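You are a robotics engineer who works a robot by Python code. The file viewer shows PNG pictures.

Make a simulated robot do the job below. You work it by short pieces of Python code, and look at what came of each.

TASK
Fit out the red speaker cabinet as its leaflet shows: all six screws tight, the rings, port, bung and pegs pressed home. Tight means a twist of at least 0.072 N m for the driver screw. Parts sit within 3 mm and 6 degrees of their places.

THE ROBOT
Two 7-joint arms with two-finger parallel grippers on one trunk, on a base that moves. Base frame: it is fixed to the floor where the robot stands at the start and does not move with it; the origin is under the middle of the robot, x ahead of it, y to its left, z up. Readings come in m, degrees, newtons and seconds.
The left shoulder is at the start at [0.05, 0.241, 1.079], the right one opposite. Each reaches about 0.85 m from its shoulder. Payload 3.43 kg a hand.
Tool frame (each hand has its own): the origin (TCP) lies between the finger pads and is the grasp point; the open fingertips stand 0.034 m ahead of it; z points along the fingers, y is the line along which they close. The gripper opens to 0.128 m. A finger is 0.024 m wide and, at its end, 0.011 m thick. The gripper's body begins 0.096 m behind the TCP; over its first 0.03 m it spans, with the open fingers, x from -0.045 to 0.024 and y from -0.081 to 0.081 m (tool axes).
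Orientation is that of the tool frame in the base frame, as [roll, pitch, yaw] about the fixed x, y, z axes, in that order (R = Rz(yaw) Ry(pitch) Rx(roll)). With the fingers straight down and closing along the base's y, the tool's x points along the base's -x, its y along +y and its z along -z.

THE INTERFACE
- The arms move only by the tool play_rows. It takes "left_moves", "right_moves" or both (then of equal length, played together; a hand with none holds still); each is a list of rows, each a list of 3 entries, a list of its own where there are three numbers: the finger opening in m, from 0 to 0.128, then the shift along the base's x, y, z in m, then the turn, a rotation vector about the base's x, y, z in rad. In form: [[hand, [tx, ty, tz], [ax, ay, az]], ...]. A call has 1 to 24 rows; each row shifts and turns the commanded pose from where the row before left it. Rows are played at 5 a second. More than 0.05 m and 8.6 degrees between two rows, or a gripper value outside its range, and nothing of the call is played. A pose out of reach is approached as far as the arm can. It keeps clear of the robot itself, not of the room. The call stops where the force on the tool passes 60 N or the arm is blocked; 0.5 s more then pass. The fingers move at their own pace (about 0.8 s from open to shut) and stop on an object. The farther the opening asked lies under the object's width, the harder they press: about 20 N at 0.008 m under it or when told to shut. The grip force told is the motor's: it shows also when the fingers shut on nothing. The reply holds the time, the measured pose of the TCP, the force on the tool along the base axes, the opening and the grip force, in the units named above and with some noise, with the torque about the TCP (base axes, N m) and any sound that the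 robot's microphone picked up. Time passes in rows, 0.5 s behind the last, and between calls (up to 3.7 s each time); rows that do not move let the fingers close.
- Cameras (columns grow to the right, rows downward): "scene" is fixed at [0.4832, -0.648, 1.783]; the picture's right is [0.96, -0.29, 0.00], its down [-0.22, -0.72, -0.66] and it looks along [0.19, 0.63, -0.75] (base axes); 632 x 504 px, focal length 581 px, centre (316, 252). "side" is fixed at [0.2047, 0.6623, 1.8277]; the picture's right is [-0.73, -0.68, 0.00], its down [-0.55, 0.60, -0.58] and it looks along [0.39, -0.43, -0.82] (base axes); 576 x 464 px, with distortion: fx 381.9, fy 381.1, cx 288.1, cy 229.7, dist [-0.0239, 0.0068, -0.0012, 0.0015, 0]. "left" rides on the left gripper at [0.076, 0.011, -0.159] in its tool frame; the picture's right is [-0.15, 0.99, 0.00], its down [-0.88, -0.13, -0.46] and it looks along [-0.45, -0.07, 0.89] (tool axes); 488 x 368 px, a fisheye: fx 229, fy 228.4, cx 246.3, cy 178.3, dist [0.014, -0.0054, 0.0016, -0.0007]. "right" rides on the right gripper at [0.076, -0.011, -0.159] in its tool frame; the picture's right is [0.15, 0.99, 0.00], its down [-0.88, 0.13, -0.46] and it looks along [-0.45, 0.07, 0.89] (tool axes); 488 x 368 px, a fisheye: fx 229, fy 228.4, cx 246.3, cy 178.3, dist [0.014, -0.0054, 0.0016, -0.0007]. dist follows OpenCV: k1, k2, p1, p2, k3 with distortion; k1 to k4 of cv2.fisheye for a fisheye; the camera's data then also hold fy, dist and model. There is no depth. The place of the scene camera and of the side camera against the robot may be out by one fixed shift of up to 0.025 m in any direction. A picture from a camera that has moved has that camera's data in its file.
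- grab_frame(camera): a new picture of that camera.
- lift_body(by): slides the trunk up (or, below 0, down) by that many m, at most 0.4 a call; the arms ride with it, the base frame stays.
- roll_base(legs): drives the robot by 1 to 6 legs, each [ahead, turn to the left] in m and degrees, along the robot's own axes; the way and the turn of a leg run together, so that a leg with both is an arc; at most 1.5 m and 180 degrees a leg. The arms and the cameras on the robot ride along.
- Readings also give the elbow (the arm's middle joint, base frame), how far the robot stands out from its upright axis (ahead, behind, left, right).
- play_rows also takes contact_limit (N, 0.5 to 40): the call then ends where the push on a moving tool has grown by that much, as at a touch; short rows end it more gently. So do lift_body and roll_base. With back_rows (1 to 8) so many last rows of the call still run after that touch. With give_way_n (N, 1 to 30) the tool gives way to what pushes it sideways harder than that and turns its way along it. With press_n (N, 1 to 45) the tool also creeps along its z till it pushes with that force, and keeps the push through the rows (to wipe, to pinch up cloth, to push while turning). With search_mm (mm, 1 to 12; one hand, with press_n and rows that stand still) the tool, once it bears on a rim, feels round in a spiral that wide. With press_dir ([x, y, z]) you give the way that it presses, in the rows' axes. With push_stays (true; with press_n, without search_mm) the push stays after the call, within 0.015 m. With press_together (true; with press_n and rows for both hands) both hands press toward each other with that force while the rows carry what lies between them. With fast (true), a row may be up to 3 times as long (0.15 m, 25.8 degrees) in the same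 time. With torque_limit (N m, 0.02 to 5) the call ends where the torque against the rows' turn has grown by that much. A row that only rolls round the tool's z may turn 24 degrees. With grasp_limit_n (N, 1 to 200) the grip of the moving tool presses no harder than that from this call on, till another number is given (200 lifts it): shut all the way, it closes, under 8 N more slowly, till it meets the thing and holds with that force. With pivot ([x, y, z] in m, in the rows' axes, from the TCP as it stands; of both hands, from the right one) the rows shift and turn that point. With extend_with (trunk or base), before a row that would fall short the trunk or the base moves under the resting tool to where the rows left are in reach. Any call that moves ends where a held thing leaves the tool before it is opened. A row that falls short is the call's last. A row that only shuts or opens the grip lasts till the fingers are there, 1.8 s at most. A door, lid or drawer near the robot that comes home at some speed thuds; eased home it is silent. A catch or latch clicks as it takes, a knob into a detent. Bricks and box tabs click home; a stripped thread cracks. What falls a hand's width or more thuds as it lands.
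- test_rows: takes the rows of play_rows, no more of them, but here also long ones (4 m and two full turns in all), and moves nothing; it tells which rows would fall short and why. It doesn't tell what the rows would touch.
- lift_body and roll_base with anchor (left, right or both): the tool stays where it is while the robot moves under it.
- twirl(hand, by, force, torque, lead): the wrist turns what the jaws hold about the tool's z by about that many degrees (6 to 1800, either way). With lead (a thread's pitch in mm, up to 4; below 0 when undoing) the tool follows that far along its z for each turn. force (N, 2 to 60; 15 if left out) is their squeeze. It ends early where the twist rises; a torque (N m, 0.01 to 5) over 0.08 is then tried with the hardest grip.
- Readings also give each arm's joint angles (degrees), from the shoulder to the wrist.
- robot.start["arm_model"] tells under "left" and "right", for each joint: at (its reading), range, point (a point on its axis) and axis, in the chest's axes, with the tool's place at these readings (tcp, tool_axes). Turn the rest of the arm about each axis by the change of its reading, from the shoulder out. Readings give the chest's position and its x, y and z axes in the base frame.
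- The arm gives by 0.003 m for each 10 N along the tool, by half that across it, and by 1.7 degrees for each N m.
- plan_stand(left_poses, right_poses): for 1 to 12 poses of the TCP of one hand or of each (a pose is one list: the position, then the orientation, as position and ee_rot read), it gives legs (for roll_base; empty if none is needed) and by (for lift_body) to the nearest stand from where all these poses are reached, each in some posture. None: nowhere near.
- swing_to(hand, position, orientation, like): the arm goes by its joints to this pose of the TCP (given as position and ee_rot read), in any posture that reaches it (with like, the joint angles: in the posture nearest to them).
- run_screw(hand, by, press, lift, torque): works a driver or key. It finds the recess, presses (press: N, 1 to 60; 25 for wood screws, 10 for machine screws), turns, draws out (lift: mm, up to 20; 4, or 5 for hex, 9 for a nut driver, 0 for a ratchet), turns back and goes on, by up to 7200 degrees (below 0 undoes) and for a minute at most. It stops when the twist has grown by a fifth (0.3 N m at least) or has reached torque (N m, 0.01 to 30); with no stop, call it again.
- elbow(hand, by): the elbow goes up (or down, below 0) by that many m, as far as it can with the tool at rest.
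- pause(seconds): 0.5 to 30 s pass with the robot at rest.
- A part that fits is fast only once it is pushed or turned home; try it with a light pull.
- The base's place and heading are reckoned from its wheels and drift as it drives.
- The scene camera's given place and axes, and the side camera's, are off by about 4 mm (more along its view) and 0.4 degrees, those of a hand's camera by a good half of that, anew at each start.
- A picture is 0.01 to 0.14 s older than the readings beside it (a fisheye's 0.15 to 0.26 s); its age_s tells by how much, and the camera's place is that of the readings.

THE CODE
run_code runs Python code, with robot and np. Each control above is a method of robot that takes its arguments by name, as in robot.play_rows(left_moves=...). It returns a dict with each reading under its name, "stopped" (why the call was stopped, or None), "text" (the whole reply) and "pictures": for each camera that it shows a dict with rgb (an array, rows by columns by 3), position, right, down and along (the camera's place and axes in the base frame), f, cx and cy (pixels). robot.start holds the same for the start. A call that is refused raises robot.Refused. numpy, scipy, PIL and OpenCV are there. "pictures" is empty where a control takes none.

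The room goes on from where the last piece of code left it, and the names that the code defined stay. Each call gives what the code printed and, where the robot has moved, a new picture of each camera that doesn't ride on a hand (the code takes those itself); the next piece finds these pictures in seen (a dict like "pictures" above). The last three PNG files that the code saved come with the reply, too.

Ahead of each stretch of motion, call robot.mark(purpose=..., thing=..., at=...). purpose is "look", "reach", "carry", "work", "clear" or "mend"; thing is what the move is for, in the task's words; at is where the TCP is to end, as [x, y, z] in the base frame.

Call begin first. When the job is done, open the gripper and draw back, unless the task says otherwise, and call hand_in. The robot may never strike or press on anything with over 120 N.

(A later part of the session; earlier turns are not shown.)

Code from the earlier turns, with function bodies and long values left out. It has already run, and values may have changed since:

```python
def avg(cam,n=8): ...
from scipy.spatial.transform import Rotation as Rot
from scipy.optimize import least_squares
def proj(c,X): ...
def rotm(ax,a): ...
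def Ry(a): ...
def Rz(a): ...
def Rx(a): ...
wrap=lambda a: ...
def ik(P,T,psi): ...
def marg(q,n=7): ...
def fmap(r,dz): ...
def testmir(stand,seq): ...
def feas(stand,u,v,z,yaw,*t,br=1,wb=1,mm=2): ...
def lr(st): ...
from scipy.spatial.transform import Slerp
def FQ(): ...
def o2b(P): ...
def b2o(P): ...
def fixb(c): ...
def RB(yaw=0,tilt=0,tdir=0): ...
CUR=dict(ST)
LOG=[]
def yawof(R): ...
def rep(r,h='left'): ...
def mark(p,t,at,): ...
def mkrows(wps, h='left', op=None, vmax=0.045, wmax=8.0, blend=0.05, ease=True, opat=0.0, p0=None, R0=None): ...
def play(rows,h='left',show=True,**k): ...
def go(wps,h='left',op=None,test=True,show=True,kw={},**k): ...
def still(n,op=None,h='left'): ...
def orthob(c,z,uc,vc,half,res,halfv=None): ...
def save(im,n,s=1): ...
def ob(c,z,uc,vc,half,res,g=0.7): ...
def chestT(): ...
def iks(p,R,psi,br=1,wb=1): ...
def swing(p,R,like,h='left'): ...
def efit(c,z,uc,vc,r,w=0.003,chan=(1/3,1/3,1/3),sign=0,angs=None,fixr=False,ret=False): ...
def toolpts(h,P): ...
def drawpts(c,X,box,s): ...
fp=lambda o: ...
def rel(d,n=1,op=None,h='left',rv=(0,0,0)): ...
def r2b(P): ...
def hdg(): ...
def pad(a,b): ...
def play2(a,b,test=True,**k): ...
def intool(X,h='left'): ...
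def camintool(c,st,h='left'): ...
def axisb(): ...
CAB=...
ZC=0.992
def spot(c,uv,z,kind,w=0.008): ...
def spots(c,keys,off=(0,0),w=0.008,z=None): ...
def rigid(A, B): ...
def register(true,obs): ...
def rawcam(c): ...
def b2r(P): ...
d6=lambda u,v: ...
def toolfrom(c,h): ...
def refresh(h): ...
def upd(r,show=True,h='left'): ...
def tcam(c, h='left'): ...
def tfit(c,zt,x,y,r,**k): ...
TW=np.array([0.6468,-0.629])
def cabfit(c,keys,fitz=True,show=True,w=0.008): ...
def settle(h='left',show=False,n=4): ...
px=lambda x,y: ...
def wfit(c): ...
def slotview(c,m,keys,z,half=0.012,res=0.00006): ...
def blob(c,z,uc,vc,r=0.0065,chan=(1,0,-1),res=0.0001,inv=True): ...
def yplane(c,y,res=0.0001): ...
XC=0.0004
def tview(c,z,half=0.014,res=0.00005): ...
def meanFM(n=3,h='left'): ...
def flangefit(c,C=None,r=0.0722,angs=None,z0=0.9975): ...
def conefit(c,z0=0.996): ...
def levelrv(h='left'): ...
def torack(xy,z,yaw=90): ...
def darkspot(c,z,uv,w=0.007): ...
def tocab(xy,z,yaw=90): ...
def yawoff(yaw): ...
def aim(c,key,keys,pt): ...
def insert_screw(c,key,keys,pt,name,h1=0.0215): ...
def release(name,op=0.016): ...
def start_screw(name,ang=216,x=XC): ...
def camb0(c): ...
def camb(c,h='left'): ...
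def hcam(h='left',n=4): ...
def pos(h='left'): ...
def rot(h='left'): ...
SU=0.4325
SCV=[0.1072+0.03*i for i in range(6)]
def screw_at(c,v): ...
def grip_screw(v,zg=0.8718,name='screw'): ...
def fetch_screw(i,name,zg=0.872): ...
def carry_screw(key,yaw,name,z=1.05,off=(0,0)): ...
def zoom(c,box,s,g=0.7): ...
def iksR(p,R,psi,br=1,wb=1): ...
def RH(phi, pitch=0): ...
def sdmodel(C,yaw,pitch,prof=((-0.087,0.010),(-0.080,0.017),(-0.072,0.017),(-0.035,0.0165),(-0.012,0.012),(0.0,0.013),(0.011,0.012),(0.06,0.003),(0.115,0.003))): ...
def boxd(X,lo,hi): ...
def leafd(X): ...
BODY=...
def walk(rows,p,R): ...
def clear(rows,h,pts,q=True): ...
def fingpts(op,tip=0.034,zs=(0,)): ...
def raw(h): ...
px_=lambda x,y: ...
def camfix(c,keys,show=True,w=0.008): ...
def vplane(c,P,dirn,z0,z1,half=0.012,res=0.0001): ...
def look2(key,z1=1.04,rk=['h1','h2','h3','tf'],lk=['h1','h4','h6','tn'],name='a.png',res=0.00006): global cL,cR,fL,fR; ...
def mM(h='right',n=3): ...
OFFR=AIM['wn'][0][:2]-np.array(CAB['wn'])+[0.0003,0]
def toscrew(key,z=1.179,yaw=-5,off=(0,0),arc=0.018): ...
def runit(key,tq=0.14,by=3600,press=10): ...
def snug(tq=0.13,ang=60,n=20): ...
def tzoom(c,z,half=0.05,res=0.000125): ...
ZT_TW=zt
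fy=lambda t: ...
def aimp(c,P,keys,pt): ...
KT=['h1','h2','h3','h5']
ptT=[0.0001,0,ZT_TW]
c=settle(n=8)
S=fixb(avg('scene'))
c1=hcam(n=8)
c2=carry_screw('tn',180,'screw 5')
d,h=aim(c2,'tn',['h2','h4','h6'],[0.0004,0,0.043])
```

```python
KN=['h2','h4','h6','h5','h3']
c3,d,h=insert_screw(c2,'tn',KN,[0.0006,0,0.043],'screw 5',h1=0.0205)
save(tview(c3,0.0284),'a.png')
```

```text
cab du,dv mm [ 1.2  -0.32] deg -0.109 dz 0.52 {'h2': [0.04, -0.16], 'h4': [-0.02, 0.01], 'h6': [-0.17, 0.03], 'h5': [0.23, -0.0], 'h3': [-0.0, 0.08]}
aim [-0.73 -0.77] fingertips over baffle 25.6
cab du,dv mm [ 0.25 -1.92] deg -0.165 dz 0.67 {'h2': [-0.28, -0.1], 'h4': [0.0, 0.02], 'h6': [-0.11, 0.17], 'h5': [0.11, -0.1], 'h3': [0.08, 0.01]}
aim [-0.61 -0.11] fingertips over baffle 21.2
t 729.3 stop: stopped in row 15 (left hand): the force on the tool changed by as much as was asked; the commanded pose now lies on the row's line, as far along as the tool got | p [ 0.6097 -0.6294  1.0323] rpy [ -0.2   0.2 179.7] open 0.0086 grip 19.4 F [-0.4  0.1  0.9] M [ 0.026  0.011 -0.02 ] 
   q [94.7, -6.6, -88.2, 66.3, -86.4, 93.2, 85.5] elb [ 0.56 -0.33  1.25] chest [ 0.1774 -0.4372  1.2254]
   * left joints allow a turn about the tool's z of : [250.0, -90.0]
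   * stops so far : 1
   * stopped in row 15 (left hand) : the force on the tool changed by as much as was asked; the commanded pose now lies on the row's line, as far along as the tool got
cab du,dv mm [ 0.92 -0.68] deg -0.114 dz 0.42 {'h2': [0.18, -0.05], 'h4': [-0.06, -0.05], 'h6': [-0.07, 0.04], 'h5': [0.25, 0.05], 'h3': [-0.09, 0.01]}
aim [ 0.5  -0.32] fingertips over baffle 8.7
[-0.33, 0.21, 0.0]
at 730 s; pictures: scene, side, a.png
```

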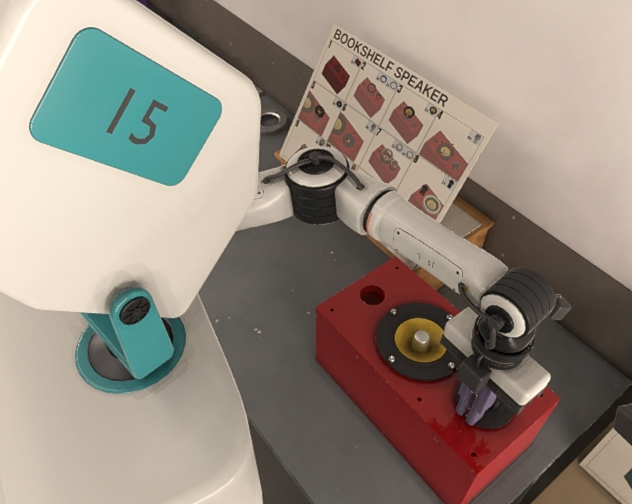

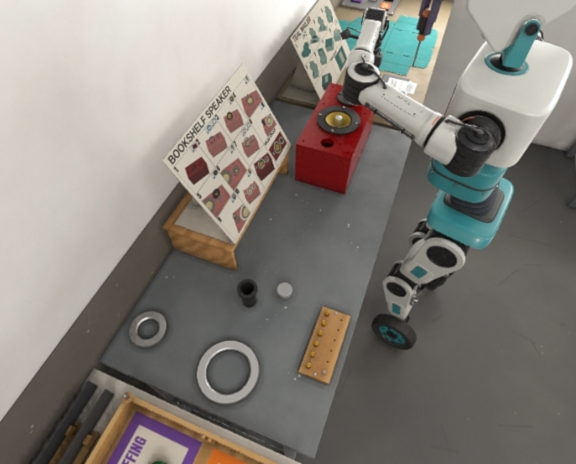

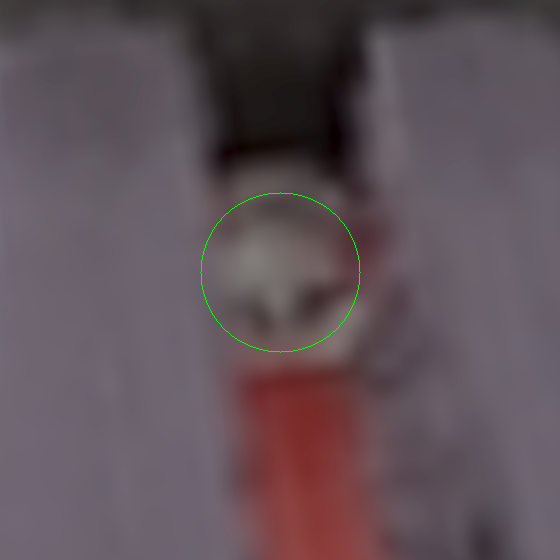

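```python
r=start_screw('screw 5',225,0.0004)
```

```text
t 732.7 stop: None | p [ 0.6101 -0.6299  1.0314] rpy [ -0.   -0.2 -45.1] open 0.0086 grip 20.0 F [ 2.8 -2.3  3.4] M [-0.053 -0.108  0.03 ] 
   q [93.3, -6.3, -86.5, 66.5, -88.3, 93.9, -139.4] elb [ 0.56 -0.33  1.24] chest [ 0.1774 -0.4375  1.2254]
   * left joints allow a turn about the tool's z of : [30.0, -310.0]
   * stops so far : 1
t 734.9 stop: stopped in row 7 (left hand): the force on the tool changed by as much as was asked; the commanded pose now lies on the row's line, as far along as the tool got | p [ 0.6091 -0.6299  1.0319] rpy [ -0.1  -0.6 -45.3] open 0.0086 grip 20.4 F [ 1.3 -1.   0.2] M [-0.044 -0.112  0.02 ] 
   q [93.4, -6.1, -86.5, 67.2, -88.5, 93.6, -139.2] elb [ 0.56 -0.33  1.25] chest [ 0.1776 -0.4374  1.2254]
   * left joints allow a turn about the tool's z of : [30.0, -310.0]
   * stops so far : 1
   * stopped in row 7 (left hand) : the force on the tool changed by as much as was asked; the commanded pose now lies on the row's line, as far along as the tool got
rise 0.0 mm
at 735 s; pictures: scene, side
```

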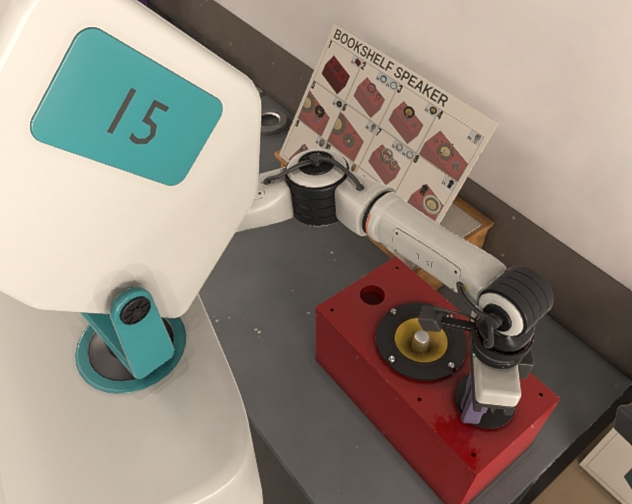

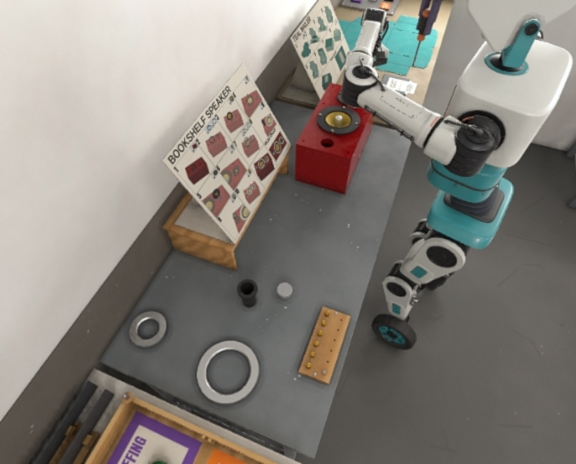

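```python
release('screw 5')
mark('reach','screw 6',(SU,SCV[5],0.884))
r=go(torack((SU-0.001,SCV[5]),0.886),op=0.02,blend=0.04)
assert r is not None and not r['stopped']
settle(); c0=grip_screw(SCV[5],zg=0.8725,name='screw 6')
assert 0.0074<CUR['left_opening']<0.009
c1=hcam(n=8); save(tview(c1,0.0284),'a.png')
```

```text
t 742.1 stop: None | p [0.4329 0.2577 0.8844] rpy [-0.  -0.3 89.8] open 0.0201 grip 0.1 F [-1.1  0.3  0.5] M [ 0.006 -0.013 -0.03 ] 
   q [88.3, 120.6, -109.5, 76.9, -84.2, 69.5, -122.3] elb [0.2  0.09 1.22] chest [ 0.1773 -0.4373  1.225 ]
   * left joints allow a turn about the tool's z of : [50.0, -300.0]
   * stops so far : 1
at [0.4339 0.2578 0.8737] screw [0.4338 0.2576 0.0047] in tool [0.0004 0.0002 0.0301] stop None
t 745.2 stop: None | p [0.4339 0.2578 0.8737] rpy [-0.1 -0.3 89.8] open 0.0081 grip 20.2 F [-0.4  0.1  0.4] M [-0.007 -0.019  0.   ] 
   q [88.9, 119.7, -112.0, 75.8, -83.7, 67.6, -122.8] elb [0.21 0.09 1.22] chest [ 0.1774 -0.4372  1.225 ]
   * left_mean force : [0.24, 0.09, -0.03]
   * right_mean force : [0.2, -0.06, -0.79]
   * left joints allow a turn about the tool's z of : [50.0, -300.0]
   * stops so far : 1
at 745 s; pictures: scene, side, a.png
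```

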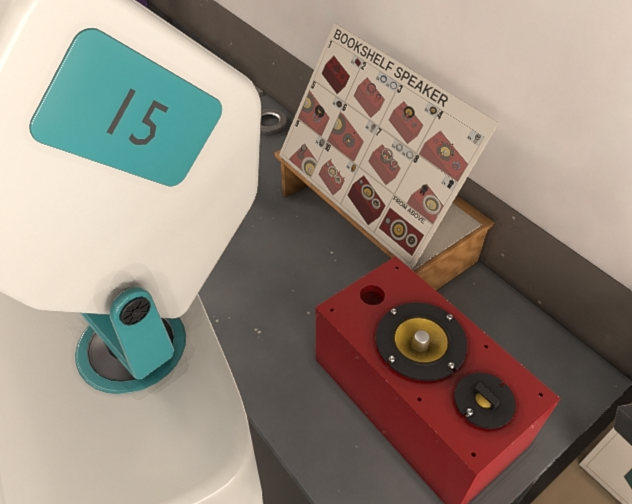

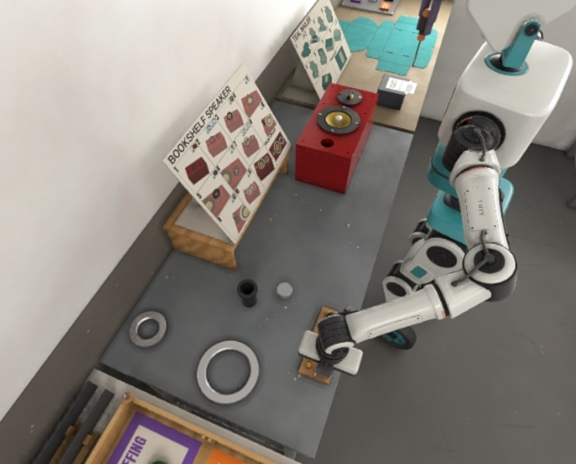

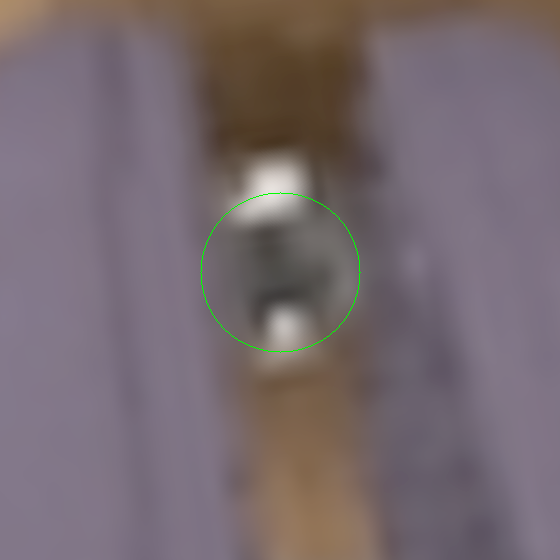

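```python
mark('reach','screw 6',pos()-[0,0,0.002])
r=play(still(2,op=0.0135)+rel((0,0,-0.002),2,op=0.0135)+still(1,op=0.0135)+still(2,op=0.0))
c1=hcam(n=8); s=screw_at(c1,SCV[5]); print(intool([s[0],s[1],0.8436]))
save(tview(c1,0.0284),'a.png')
```

```text
t 747.4 stop: None | p [0.433  0.2574 0.8722] rpy [-0.2 -0.2 89.9] open 0.0081 grip 20.0 F [ 1.1 -0.7 -0.6] M [-0.039 -0.017 -0.02 ] 
   q [89.1, 119.5, -112.6, 75.3, -83.4, 67.3, -123.1] elb [0.21 0.09 1.22] chest [ 0.1773 -0.4373  1.225 ]
   * left_mean force : [0.24, -0.1, 0.13]
   * right_mean force : [-0.2, 0.14, -0.79]
   * left joints allow a turn about the tool's z of : [50.0, -300.0]
   * stops so far : 1
[-0.0006 -0.0013  0.0286]
at 747 s; pictures: scene, side, a.png
```

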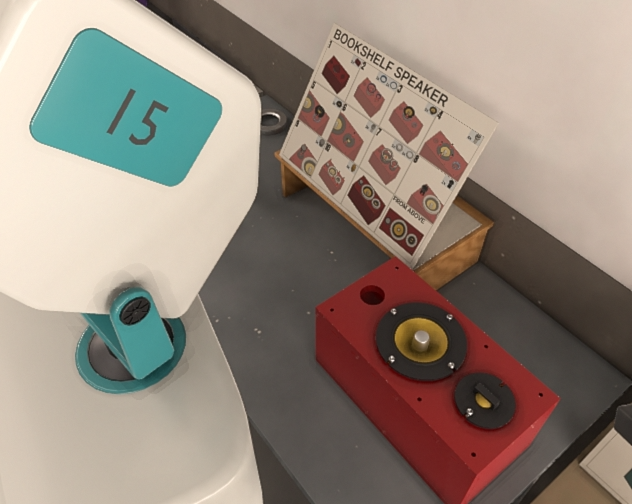

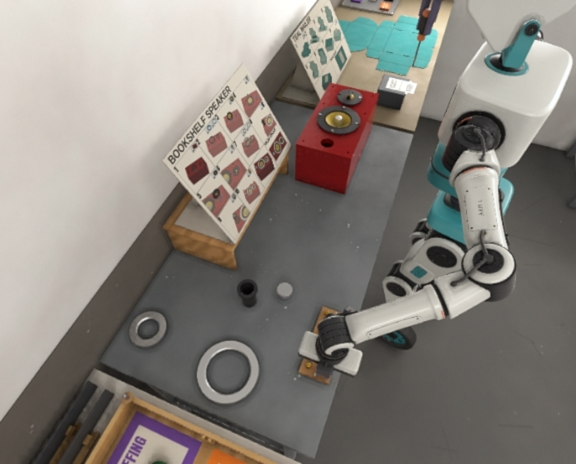

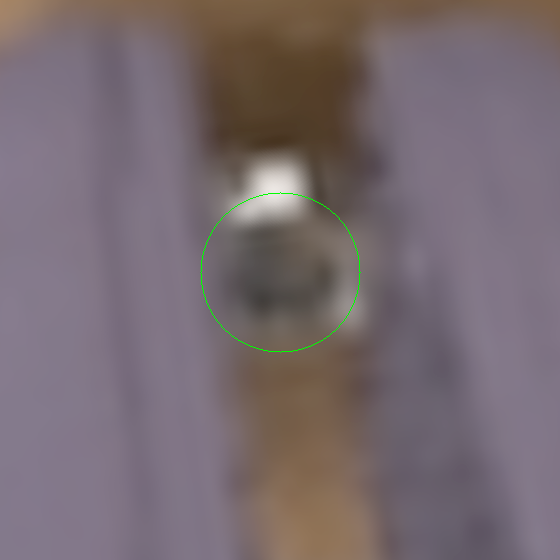

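```python
def rackfit(c,idx=(1,2,3,4)):
    o=[spot(c,(SU,SCV[i]),0.8365,'h',0.008) for i in idx]; uv=np.array([proj(c,[*x,0.8365])[0] for x in o])
    s=least_squares(lambda q:(proj(c,np.array([[SU+q[0],SCV[i]+q[1],0.8365+q[2]] for i in idx]))-uv).ravel(),np.zeros(3)); return s.x
c1=hcam(n=16)
for cc in (c0,c1):
    q=rackfit(cc,(0,1,2,3,4)); print(np.round(q*1000,2),toolfrom(cc,'left')[0]-q)
print([ (l['left_opening']) for l in LOG[-6:]])
save(np.hstack([tview(c0,0.0284,0.02,0.0001),tview(c1,0.0284,0.02,0.0001)]),'a.png',2)
```

```text
code33:14: RuntimeWarning: invalid value encountered in divide
  if kind=='h': bg=np.median(im[...,0][(rr>45)&(rr<60)]); wt=np.clip(bg-im[...,0],0,None); wt=np.clip(wt/np.max(wt[rr<45]),0.2,0.8)-0.2; wt*=rr<48
numpy/_core/fromnumeric.py:3860: RuntimeWarning: Mean of empty slice.
  return _methods._mean(a, axis=axis, dtype=dtype,
numpy/_core/_methods.py:144: RuntimeWarning: invalid value encountered in scalar divide
  ret = ret.dtype.type(ret / rcount)
Traceback (most recent call last):
  File "code134", line 6, in <module>
    q=rackfit(cc,(0,1,2,3,4)); print(np.round(q*1000,2),toolfrom(cc,'left')[0]-q)
  File "code134", line 2, in rackfit
    o=[spot(c,(SU,SCV[i]),0.8365,'h',0.008) for i in idx]; uv=np.array([proj(c,[*x,0.8365])[0] for x in o])
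       ~~~~^^^^^^^^^^^^^^^^^^^^^^^^^^^^^^^^
  File "code33", line 14, in spot
    if kind=='h': bg=np.median(im[...,0][(rr>45)&(rr<60)]); wt=np.clip(bg-im[...,0],0,None); wt=np.clip(wt/np.max(wt[rr<45]),0.2,0.8)-0.2; wt*=rr<48
                                                                                                           ~~~~~~^^^^^^^^^^^
ValueError: zero-size array to reduction operation maximum which has no identity
at 747 s; pictures: none, as the robot has not moved
```

```python
for cc in (c0,c1):
    q=rackfit(cc,(1,2,3,4)); print(np.round(q*1000,2),toolfrom(cc,'left')[0]-q, np.round(toolfrom(cc,'left')[0]-rackfit(cc,(2,3,4)),4))
print([ (l['left_opening']) for l in LOG[-6:]])
save(np.hstack([tview(c0,0.0284,0.02,0.0001),tview(c1,0.0284,0.02,0.0001)]),'a.png',2)
save(np.hstack([zoom(c0,(200,0,300,200),5),zoom(c1,(200,0,300,200),5)]),'b.png')
```

```text
[ 1.4   0.57 -1.13] [0.4325 0.2573 0.8749] [0.4325 0.2573 0.8747]
[ 0.81 -0.69 -0.67] [0.4322 0.2581 0.8728] [0.4322 0.2581 0.8729]
[0.0201, 0.0201, 0.0201, 0.0201, 0.0081, 0.0081]
at 747 s; pictures: a.png, b.png
```

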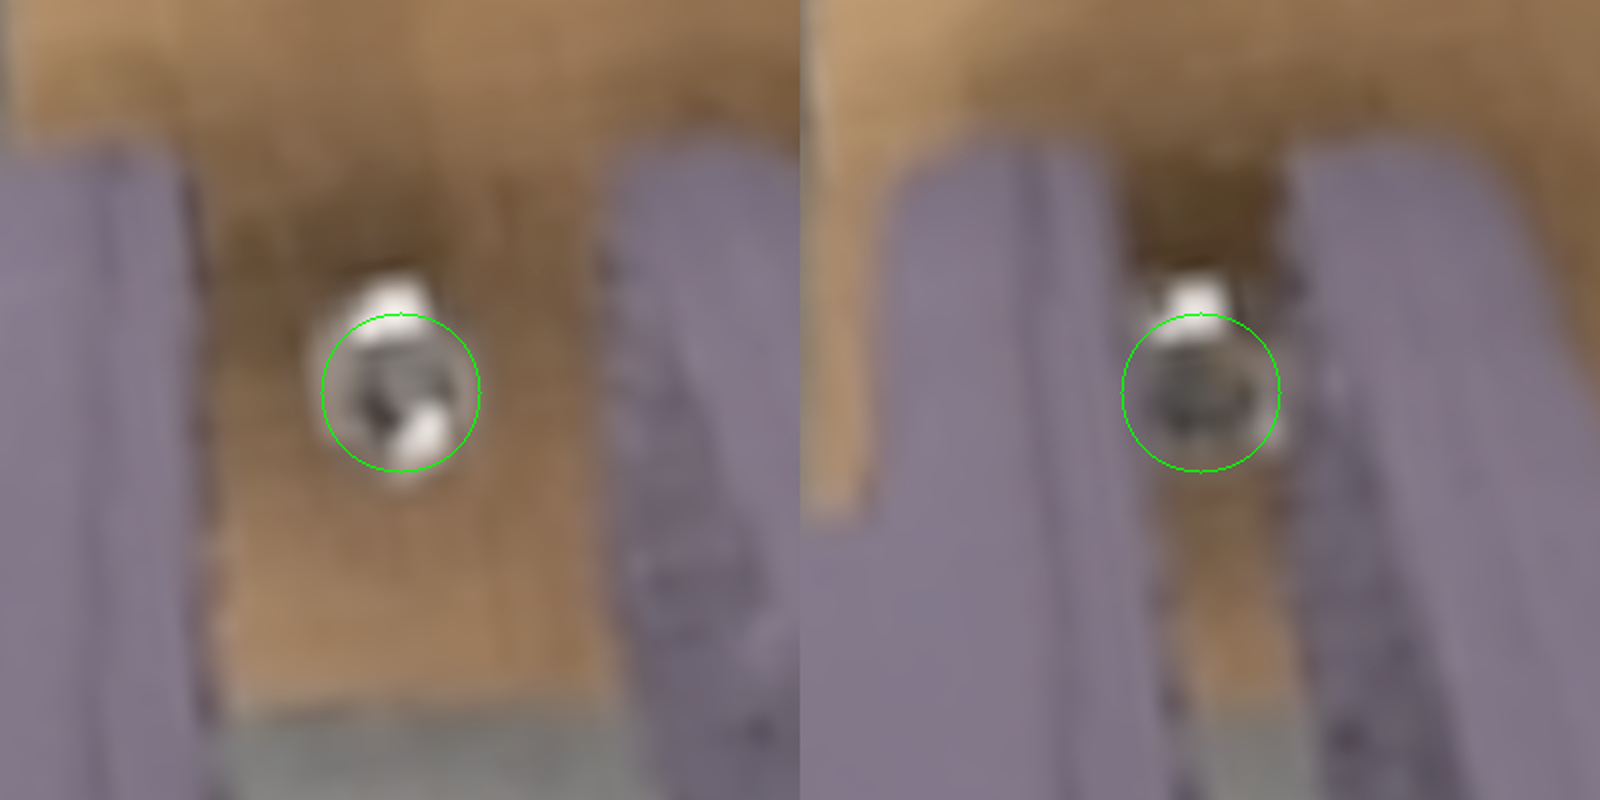

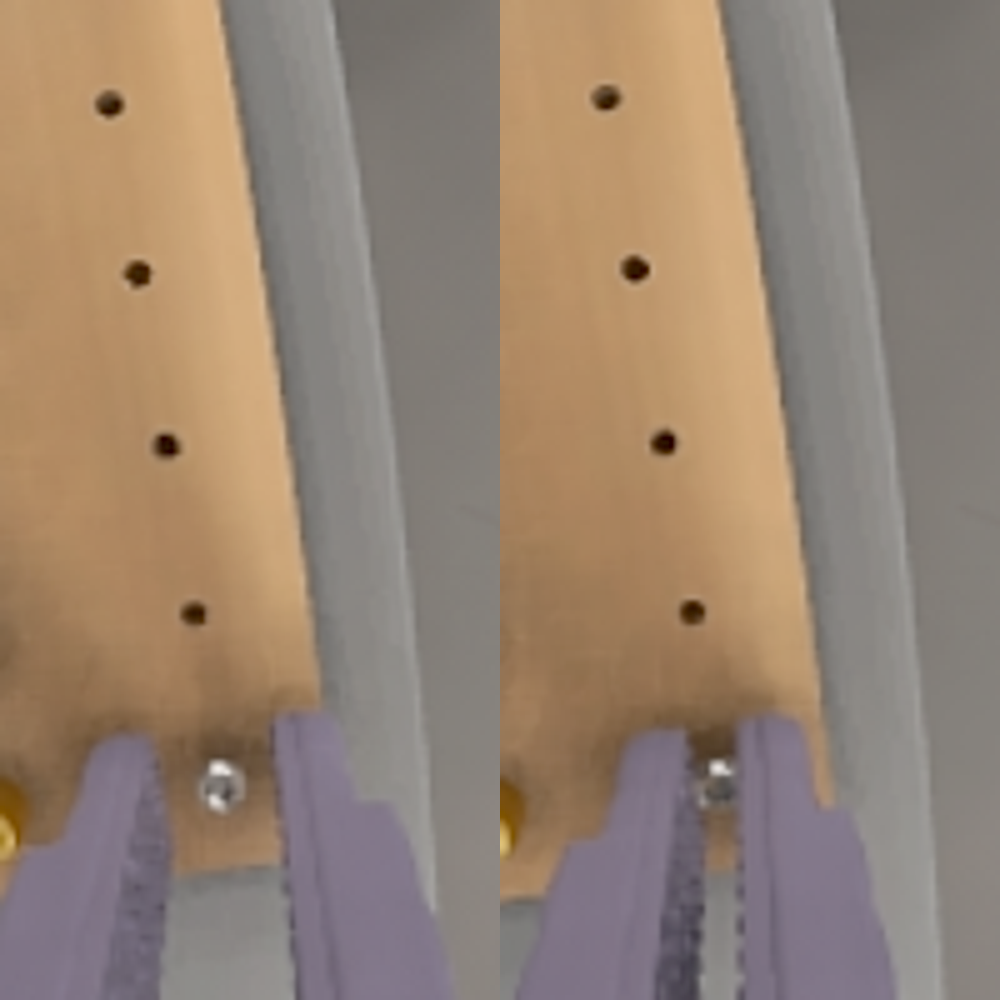

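```python
c2=carry_screw('tf',180,'screw 6')
save(np.hstack([tview(c1,0.0284),tview(c2,0.0284)]),'a.png'); save(c2['rgb'],'b.png',2)
d,h=aim(c2,'tf',['h2','h4','h6'],[0.0008,0,0.043])
```

```text
t 754.8 stop: None | p [ 0.6839 -0.6291  1.0493] rpy [  -0.2    0.1 -179.8] open 0.0081 grip 19.9 F [ 0.2 -0.3 -0.3] M [-0.034  0.024  0.02 ] 
   q [95.7, -12.3, -87.0, 42.6, -87.7, 95.5, 68.0] elb [ 0.55 -0.36  1.26] chest [ 0.1788 -0.4372  1.2264]
   * left joints allow a turn about the tool's z of : [240.0, -100.0]
   * stops so far : 1
cab du,dv mm [ 0.63 -0.8 ] deg -0.15 dz 0.26 {'h2': [-0.03, -0.01], 'h4': [0.03, 0.04], 'h6': [-0.02, -0.02]}
aim [-0.57 -0.79] fingertips over baffle 25.7
at 755 s; pictures: scene, side, a.png, b.png
```

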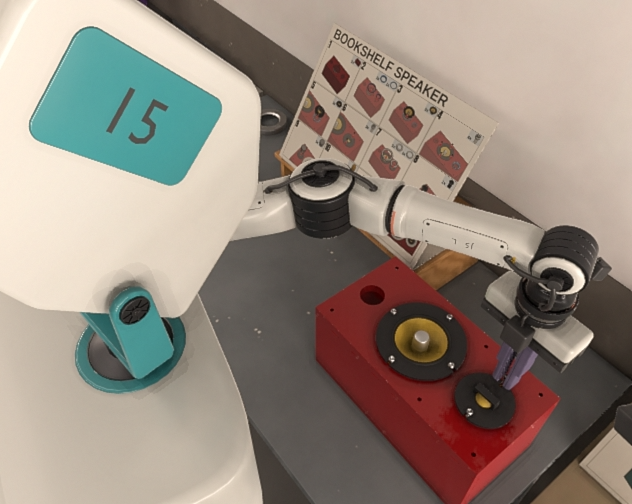

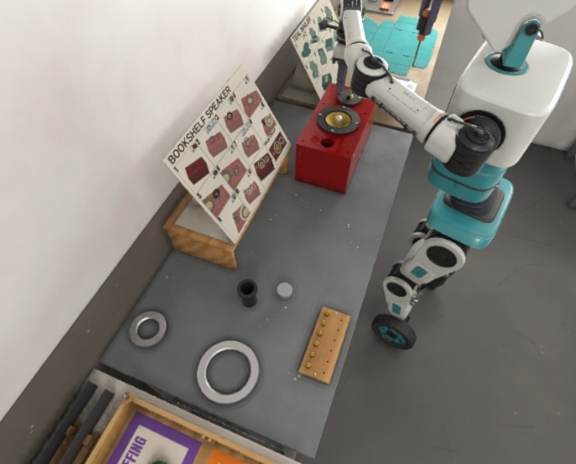

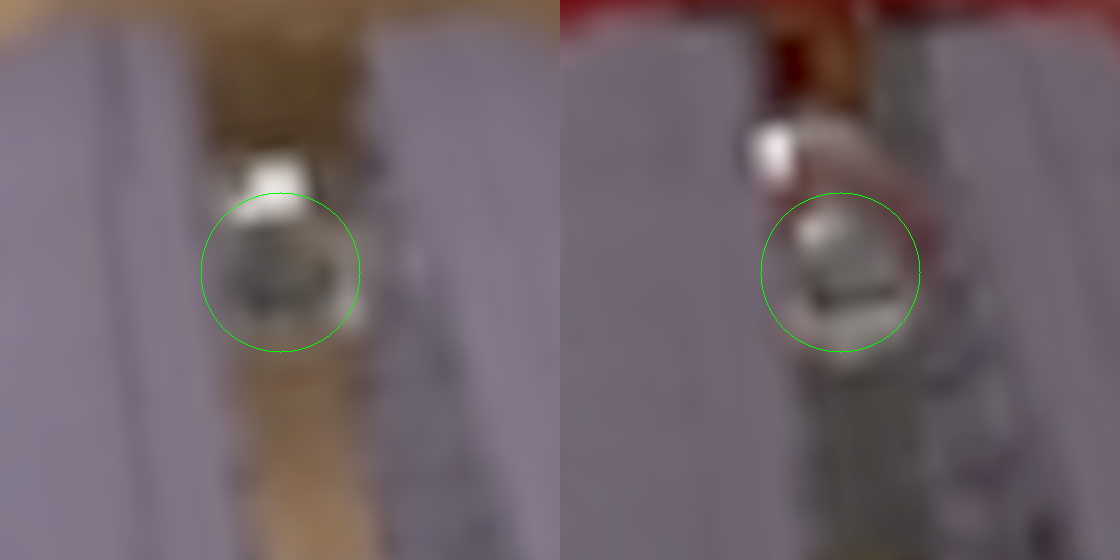

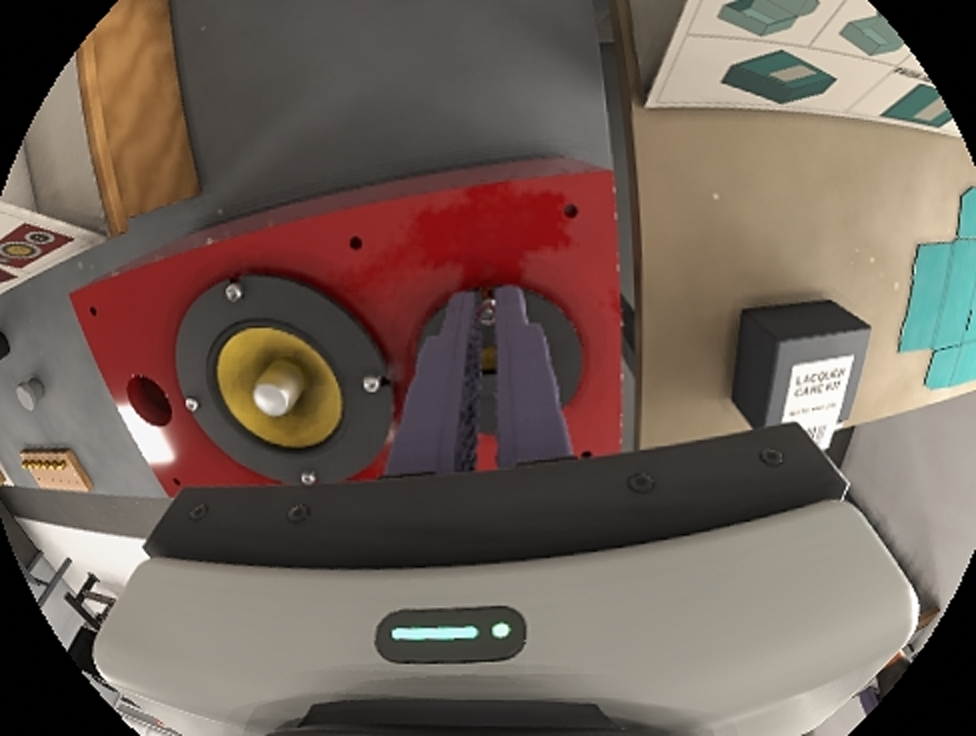

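```python
c3,d,h=insert_screw(c2,'tf',['h2','h4','h6'],[0.0007,0,0.044],'screw 6',h1=0.0215)
save(tview(c3,0.0284),'a.png')
```

```text
cab du,dv mm [ 0.63 -0.8 ] deg -0.15 dz 0.26 {'h2': [-0.03, -0.01], 'h4': [0.03, 0.04], 'h6': [-0.02, -0.02]}
aim [-0.47 -0.8 ] fingertips over baffle 25.7
cab du,dv mm [ 0.1  -1.59] deg -0.038 dz -0.19 {'h2': [-0.07, -0.01], 'h4': [0.09, 0.04], 'h6': [-0.05, -0.03]}
aim [-0.28 -0.64] fingertips over baffle 22.2
t 758.6 stop: stopped in row 7 (left hand): the force on the tool changed by as much as was asked; the commanded pose now lies on the row's line, as far along as the tool got | p [ 0.6836 -0.6307  1.0419] rpy [  -0.2    0.  -179.8] open 0.0081 grip 20.0 F [0.1 0.1 0.1] M [0.022 0.002 0.02 ] 
   q [94.9, -12.4, -87.4, 42.7, -88.0, 94.8, 68.2] elb [ 0.55 -0.36  1.25] chest [ 0.1788 -0.4371  1.2263]
   * left joints allow a turn about the tool's z of : [240.0, -100.0]
   * stops so far : 1
   * stopped in row 7 (left hand) : the force on the tool changed by as much as was asked; the commanded pose now lies on the row's line, as far along as the tool got
cab du,dv mm [ 1.12 -1.64] deg -0.165 dz 1.07 {'h2': [-0.04, -0.01], 'h4': [0.05, 0.03], 'h6': [-0.03, -0.02]}
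aim [-0.11 -0.21] fingertips over baffle 17.6
[0.23, 0.22, -0.1]
at 759 s; pictures: scene, side, a.png
```

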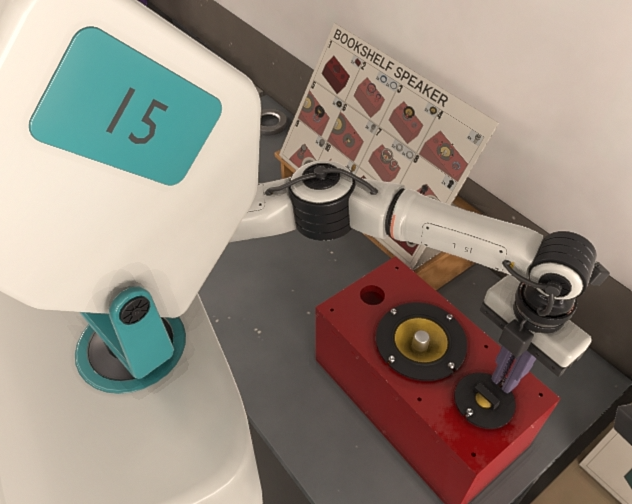

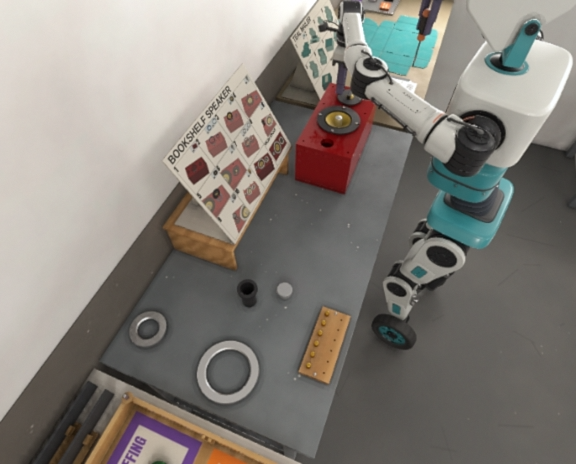

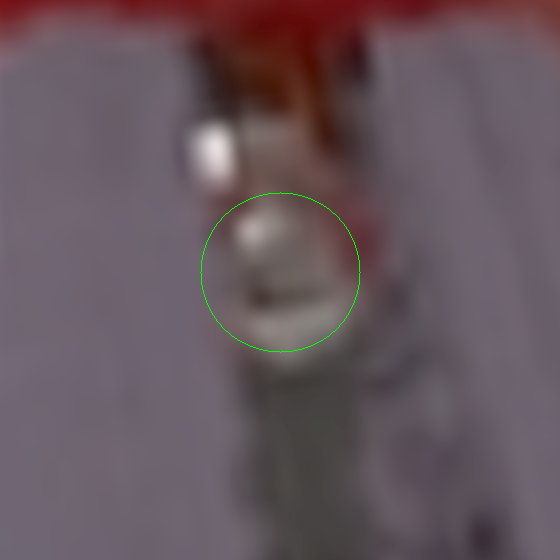

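```python
c=hcam(n=16); f=camfix(c,['h2','h4','h6']); S=camfix(fixb(avg('scene',16)),['h1','h3','h5','h6','h4'])
zf=ZC+0.005
print(efit(f,zf,*TW,0.044,angs=np.r_[np.arange(-120,-35,3),np.arange(45,100,3)],chan=(1,-1,0)))
print(efit(S,zf,*TW,0.044,angs=np.arange(40,320,3),chan=(1,-1,0)))
im=ob(S,zf,*TW,0.055,0.000125); save(im,'a.png')
save(ob(f,zf,*CAB['tf'],0.02,0.00005),'b.png')
p_,R_=toolfrom(f,'left'); print('tip model',p_+R_.apply([0.0007,0,0.044]),CAB['tf'])
```

```text
cab du,dv mm [ 1.12 -1.64] deg -0.165 dz 1.07 {'h2': [-0.03, -0.0], 'h4': [0.05, 0.03], 'h6': [-0.03, -0.02]}
cab du,dv mm [ 0.21 -0.07] deg -0.019 dz -0.03 {'h1': [-0.05, -0.01], 'h3': [-0.02, -0.01], 'h5': [0.03, -0.04], 'h6': [-0.04, -0.01], 'h4': [0.07, 0.08]}
[ 0.645  -0.6278  0.0442  0.1536 45.    ]
[ 0.6452 -0.6284  0.0443  0.3438 94.    ]
tip model [ 0.6835 -0.6288  0.9968] (0.6834, -0.629)
at 759 s; pictures: a.png, b.png
```

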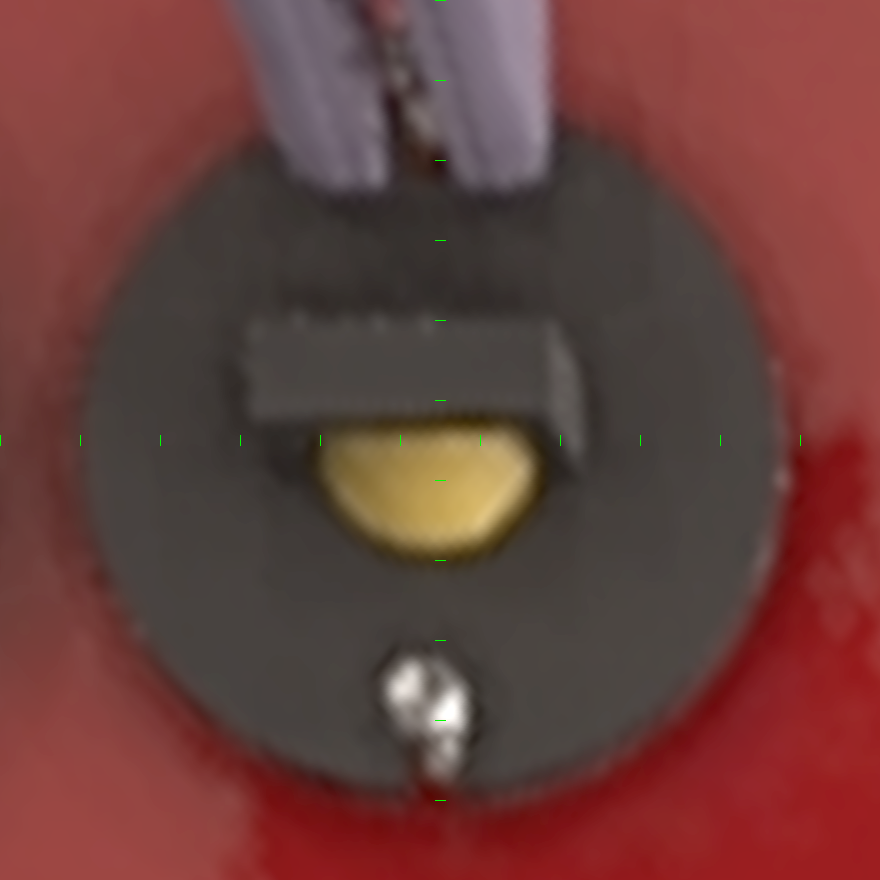

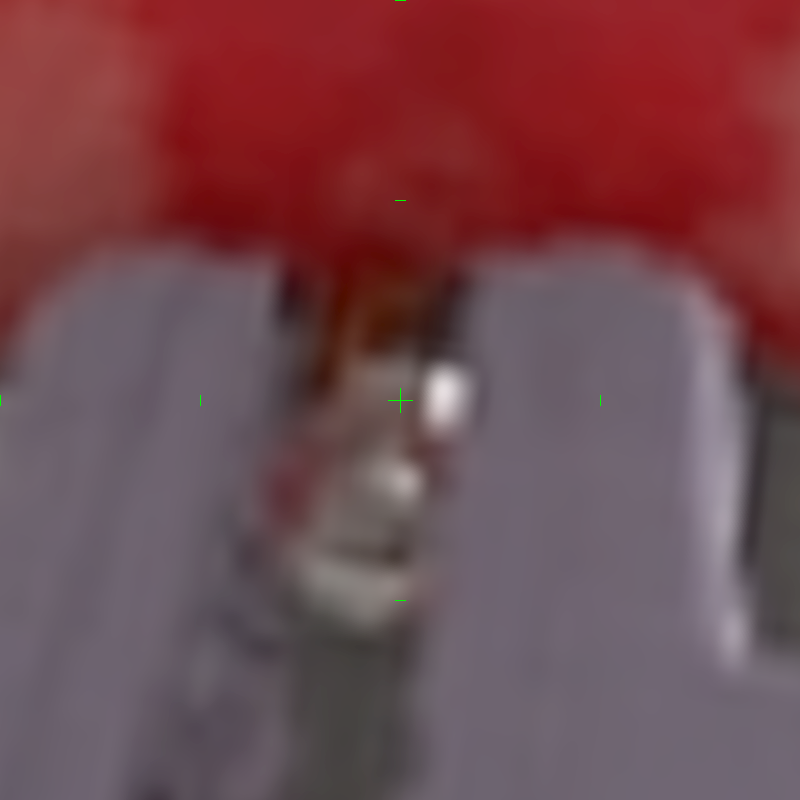

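```python
mark('mend','screw 6',(*CAB['tf'],1.033))
r=play(rel((0,0.0011,0.0008),1)+still(1)+rel((0,0,-0.0045),5),contact_limit=2.5)
c3=settle(n=8); d,h=aim(c3,'tf',['h2','h4','h6'],[0.0007,0,0.044])
if not r['stopped'] and h<0.0162:
    r=play(rel((d[0]*.7,d[1]*.8,0),1)+rel((0,0,-0.008),8),contact_limit=2.5)
    c3=settle(n=8); d,h=aim(c3,'tf',['h2','h4','h6'],[0.0007,0,0.044]); print(CUR['left_mean force'])
save(tview(c3,0.0284),'a.png')
```

```text
t 760.9 stop: None | p [ 0.6834 -0.6287  1.0371] rpy [  -0.2    0.  -179.8] open 0.0081 grip 20.2 F [-0.3  1.3 -0.3] M [0. 0. 0.] 
   q [94.5, -12.0, -87.6, 43.5, -88.2, 94.5, 68.5] elb [ 0.55 -0.36  1.25] chest [ 0.1789 -0.4371  1.2263]
   * left joints allow a turn about the tool's z of : [240.0, -100.0]
   * stops so far : 1
cab du,dv mm [ 0.7 -0.8] deg -0.028 dz -0.12 {'h2': [-0.08, -0.03], 'h4': [0.1, 0.1], 'h6': [-0.05, -0.07]}
aim [-0.01 -1.31] fingertips over baffle 14.0
t 763.4 stop: stopped in row 7 (left hand): the force on the tool changed by as much as was asked; the commanded pose now lies on the row's line, as far along as the tool got | p [ 0.683  -0.6298  1.034 ] rpy [  -0.3   -0.  -179.9] open 0.0081 grip 19.8 F [-0.1  0.1 -0.5] M [-0.015  0.017 -0.01 ] 
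   q [94.1, -12.1, -87.8, 43.5, -88.3, 94.1, 68.6] elb [ 0.55 -0.36  1.25] chest [ 0.1788 -0.4371  1.2263]
   * left joints allow a turn about the tool's z of : [240.0, -100.0]
   * stops so far : 1
   * stopped in row 7 (left hand) : the force on the tool changed by as much as was asked; the commanded pose now lies on the row's line, as far along as the tool got
cab du,dv mm [ 1.27 -0.82] deg -0.166 dz 1.27 {'h2': [-0.01, -0.03], 'h4': [0.01, 0.06], 'h6': [-0.0, -0.04]}
aim [ 0.64 -0.3 ] fingertips over baffle 9.5
[-0.48, 0.1, -0.08]
at 764 s; pictures: scene, side, a.png
```

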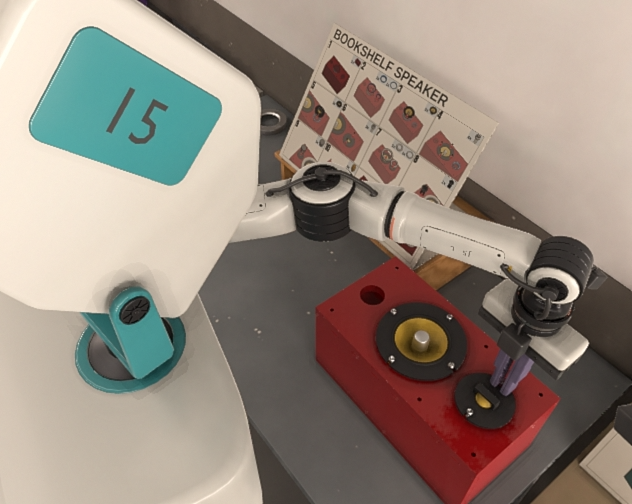

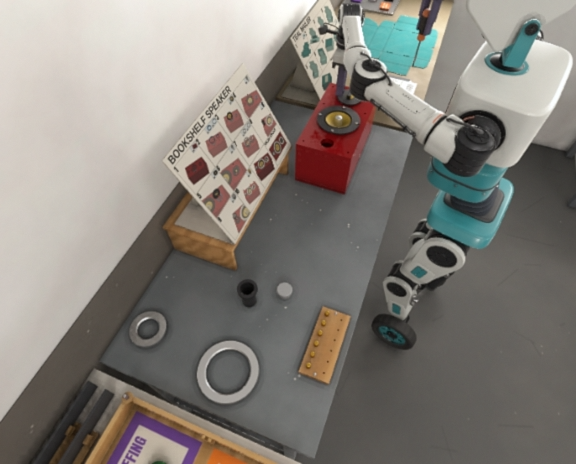

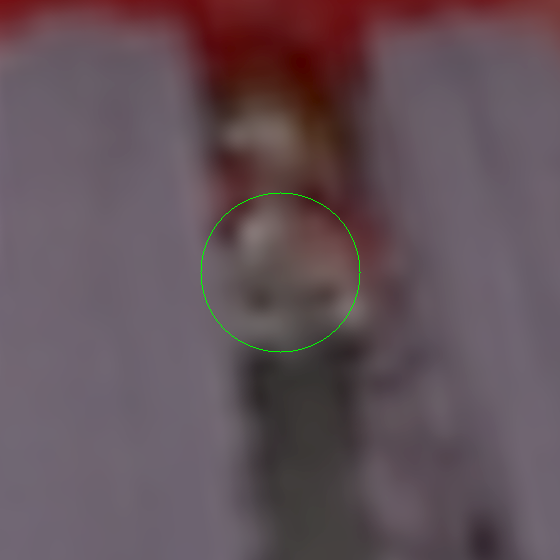

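```python
r=start_screw('screw 6',225,0.0009)
```

```text
t 766.9 stop: None | p [ 0.685  -0.6298  1.0318] rpy [ -0.2  -0.2 -44.9] open 0.0081 grip 19.7 F [ 1.8 -1.7  3.2] M [-0.028 -0.043 -0.04 ] 
   q [93.8, -11.8, -87.4, 43.5, -88.6, 93.6, -156.9] elb [ 0.56 -0.36  1.25] chest [ 0.1789 -0.4371  1.2263]
   * left joints allow a turn about the tool's z of : [10.0, -330.0]
   * stops so far : 1
t 769.2 stop: stopped in row 7 (left hand): the force on the tool changed by as much as was asked; the commanded pose now lies on the row's line, as far along as the tool got | p [ 0.6841 -0.6302  1.0332] rpy [ -0.4   0.1 -45. ] open 0.0081 grip 20.4 F [ 2.  -1.5  0. ] M [-0.033 -0.084 -0.01 ] 
   q [93.9, -12.1, -87.4, 42.8, -88.4, 93.9, -157.3] elb [ 0.55 -0.36  1.25] chest [ 0.1791 -0.4373  1.2264]
   * left joints allow a turn about the tool's z of : [10.0, -330.0]
   * stops so far : 1
   * stopped in row 7 (left hand) : the force on the tool changed by as much as was asked; the commanded pose now lies on the row's line, as far along as the tool got
rise 0.0 mm
at 769 s; pictures: scene, side
```

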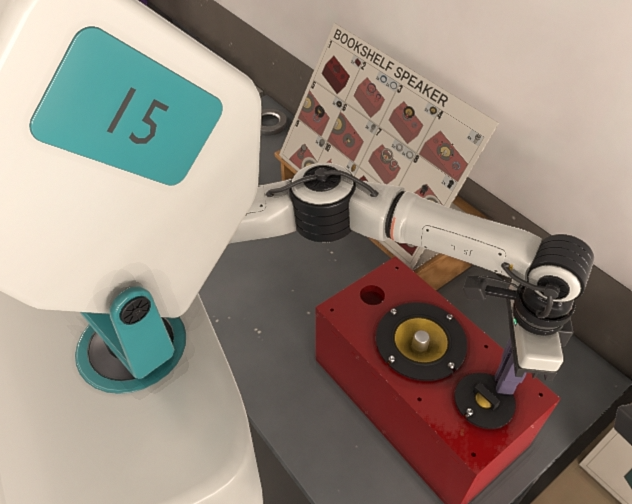

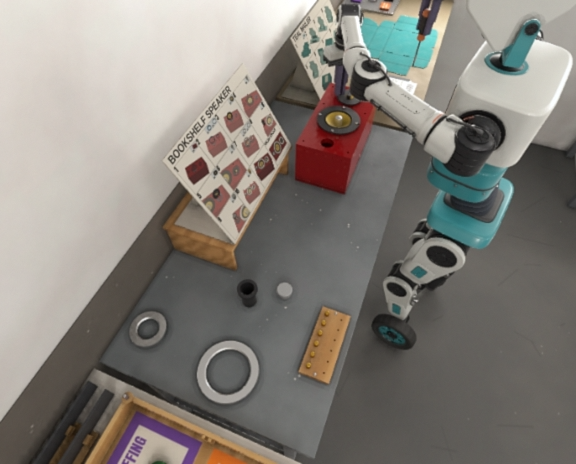

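```python
release('screw 6')
WP2=np.array([0.64,-0.455,1.088]); WR2=RH(-92,22)
p=pos(); R0=rot()
R1=RB(20); sl_=Slerp([0,1],Rot.concatenate([R1,WR2]))
wpsL=[((p[0],p[1],1.075),None),((0.66,-0.54,1.09),R1),(WP2,WR2)]
rowsL=mkrows(wpsL,op=0.09,blend=0.03,opat=1.2)
clear(rowsL,'left',np.array([[0,0.05,0.034],[0,-0.05,0.034]]))
xy=np.array(CAB['tf'])+OFFR+[0.0008,0.001]
wpsR=[((0.60,-0.75,1.20),RB(-60)),((*xy,1.197),RB(-5)),((*xy,1.178),RB(-5))]
rowsR=mkrows(wpsR,'right',vmax=0.035,blend=0.02); rowsR=still(max(0,24-len(rowsR)),h='right')+rowsR
a,b=pad(rowsL,rowsR); print(len(rowsL),len(rowsR),robot.test_rows(left_moves=a,right_moves=b)['text'])
WL=walk(a,pos(),rot()); WRr=walk(b,pos('right'),rot('right'))
HANDP=np.r_[BODY,[[0,0,-0.236],[0,0,-0.29]]]
print([round(float(np.min(np.linalg.norm((pl+Rl.apply(HANDP))[:,None]-(pr+Rr.apply(np.r_[HANDP,[[0,0,0.1],[0,0,0.166]]]))[None],axis=2))),2) for (pl,Rl),(pr,Rr) in zip(WL,WRr)])
```

```text
0 [ 0.682 -0.63   1.042] cab body 0.016 obj 0.016 | leaf 0.233 0.238 [  96.  -12.  -89.   43.  -86.   94. -157.]
1 [ 0.682 -0.629  1.067] cab body 0.041 obj 0.040 | leaf 0.239 0.240 [  98.  -12.  -88.   42.  -85.   96. -158.]
2 [ 0.68  -0.62   1.076] cab body 0.050 obj 0.050 | leaf 0.238 0.232 [  99.  -10.  -87.   46.  -84.   97. -149.]
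3 [ 0.677 -0.61   1.078] cab body 0.052 obj 0.052 | leaf 0.232 0.222 [  99.   -7.  -87.   51.  -84.   97. -139.]
4 [ 0.674 -0.599  1.08 ] cab body 0.054 obj 0.054 | leaf 0.219 0.214 [  99.   -4.  -87.   55.  -84.   97. -129.]
5 [ 0.672 -0.587  1.082] cab body 0.056 obj 0.056 | leaf 0.209 0.207 [  99.   -1.  -87.   60.  -83.   97. -120.]
6 [ 0.669 -0.576  1.084] cab body 0.058 obj 0.058 | leaf 0.203 0.203 [ 100.    1.  -87.   63.  -83.   97. -111.]
7 [ 0.666 -0.565  1.086] cab body 0.060 obj 0.060 | leaf 0.201 0.200 [ 100.    4.  -87.   67.  -82.   97. -101.]
8 [ 0.663 -0.554  1.087] cab body 0.061 obj 0.061 | leaf 0.203 0.199 [100.   6. -87.  70. -82.  97. -92.]
9 [ 0.661 -0.543  1.088] cab body 0.062 obj 0.062 | leaf 0.207 0.199 [100.   8. -87.  73. -82.  98. -84.]
10 [ 0.659 -0.535  1.089] cab body 0.062 obj 0.061 | leaf 0.203 0.202 [100.  12. -87.  76. -78.  94. -79.]
11 [ 0.657 -0.527  1.089] cab body 0.062 obj 0.059 | leaf 0.198 0.205 [100.  17. -88.  79. -74.  90. -75.]
12 [ 0.655 -0.52   1.089] cab body 0.062 obj 0.058 | leaf 0.189 0.209 [100.  22. -88.  82. -70.  85. -72.]
13 [ 0.654 -0.513  1.089] cab body 0.062 obj 0.058 | leaf 0.178 0.213 [100.  27. -89.  86. -66.  79. -70.]
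14 [ 0.652 -0.506  1.089] cab body 0.063 obj 0.058 | leaf 0.159 0.218 [ 99.  32. -90.  89. -62.  74. -68.]
15 [ 0.65  -0.498  1.089] cab body 0.064 obj 0.060 | leaf 0.138 0.220 [ 98.  37. -91.  92. -59.  68. -66.]
16 [ 0.648 -0.491  1.089] cab body 0.067 obj 0.062 | leaf 0.122 0.213 [ 97.  42. -92.  96. -55.  63. -64.]
17 [ 0.647 -0.484  1.089] cab body 0.069 obj 0.065 | leaf 0.112 0.205 [ 95.  47. -93.  99. -52.  57. -63.]
18 [ 0.645 -0.476  1.089] cab body 0.072 obj 0.069 | leaf 0.105 0.197 [ 93.  52. -93. 103. -49.  51. -63.]
19 [ 0.643 -0.469  1.088] cab body 0.076 obj 0.073 | leaf 0.101 0.189 [ 91.  56. -93. 106. -46.  45. -63.]
20 [ 0.642 -0.462  1.088] cab body 0.079 obj 0.078 | leaf 0.100 0.181 [ 88.  60. -93. 110. -42.  39. -64.]
21 [ 0.641 -0.457  1.088] cab body 0.082 obj 0.082 | leaf 0.102 0.176 [ 85.  63. -92. 112. -39.  35. -65.]
22 [ 0.64  -0.455  1.088] cab body 0.083 obj 0.083 | leaf 0.102 0.174 [ 84.  64. -92. 113. -37.  33. -66.]
22 24 every row is in reach
[0.21, 0.19, 0.19, 0.19, 0.2, 0.2, 0.2, 0.19, 0.19, 0.19, 0.2, 0.2, 0.2, 0.21, 0.22, 0.22, 0.22, 0.21, 0.2, 0.19, 0.18, 0.17, 0.15, 0.14, 0.14]
at 770 s; pictures: scene, side
```

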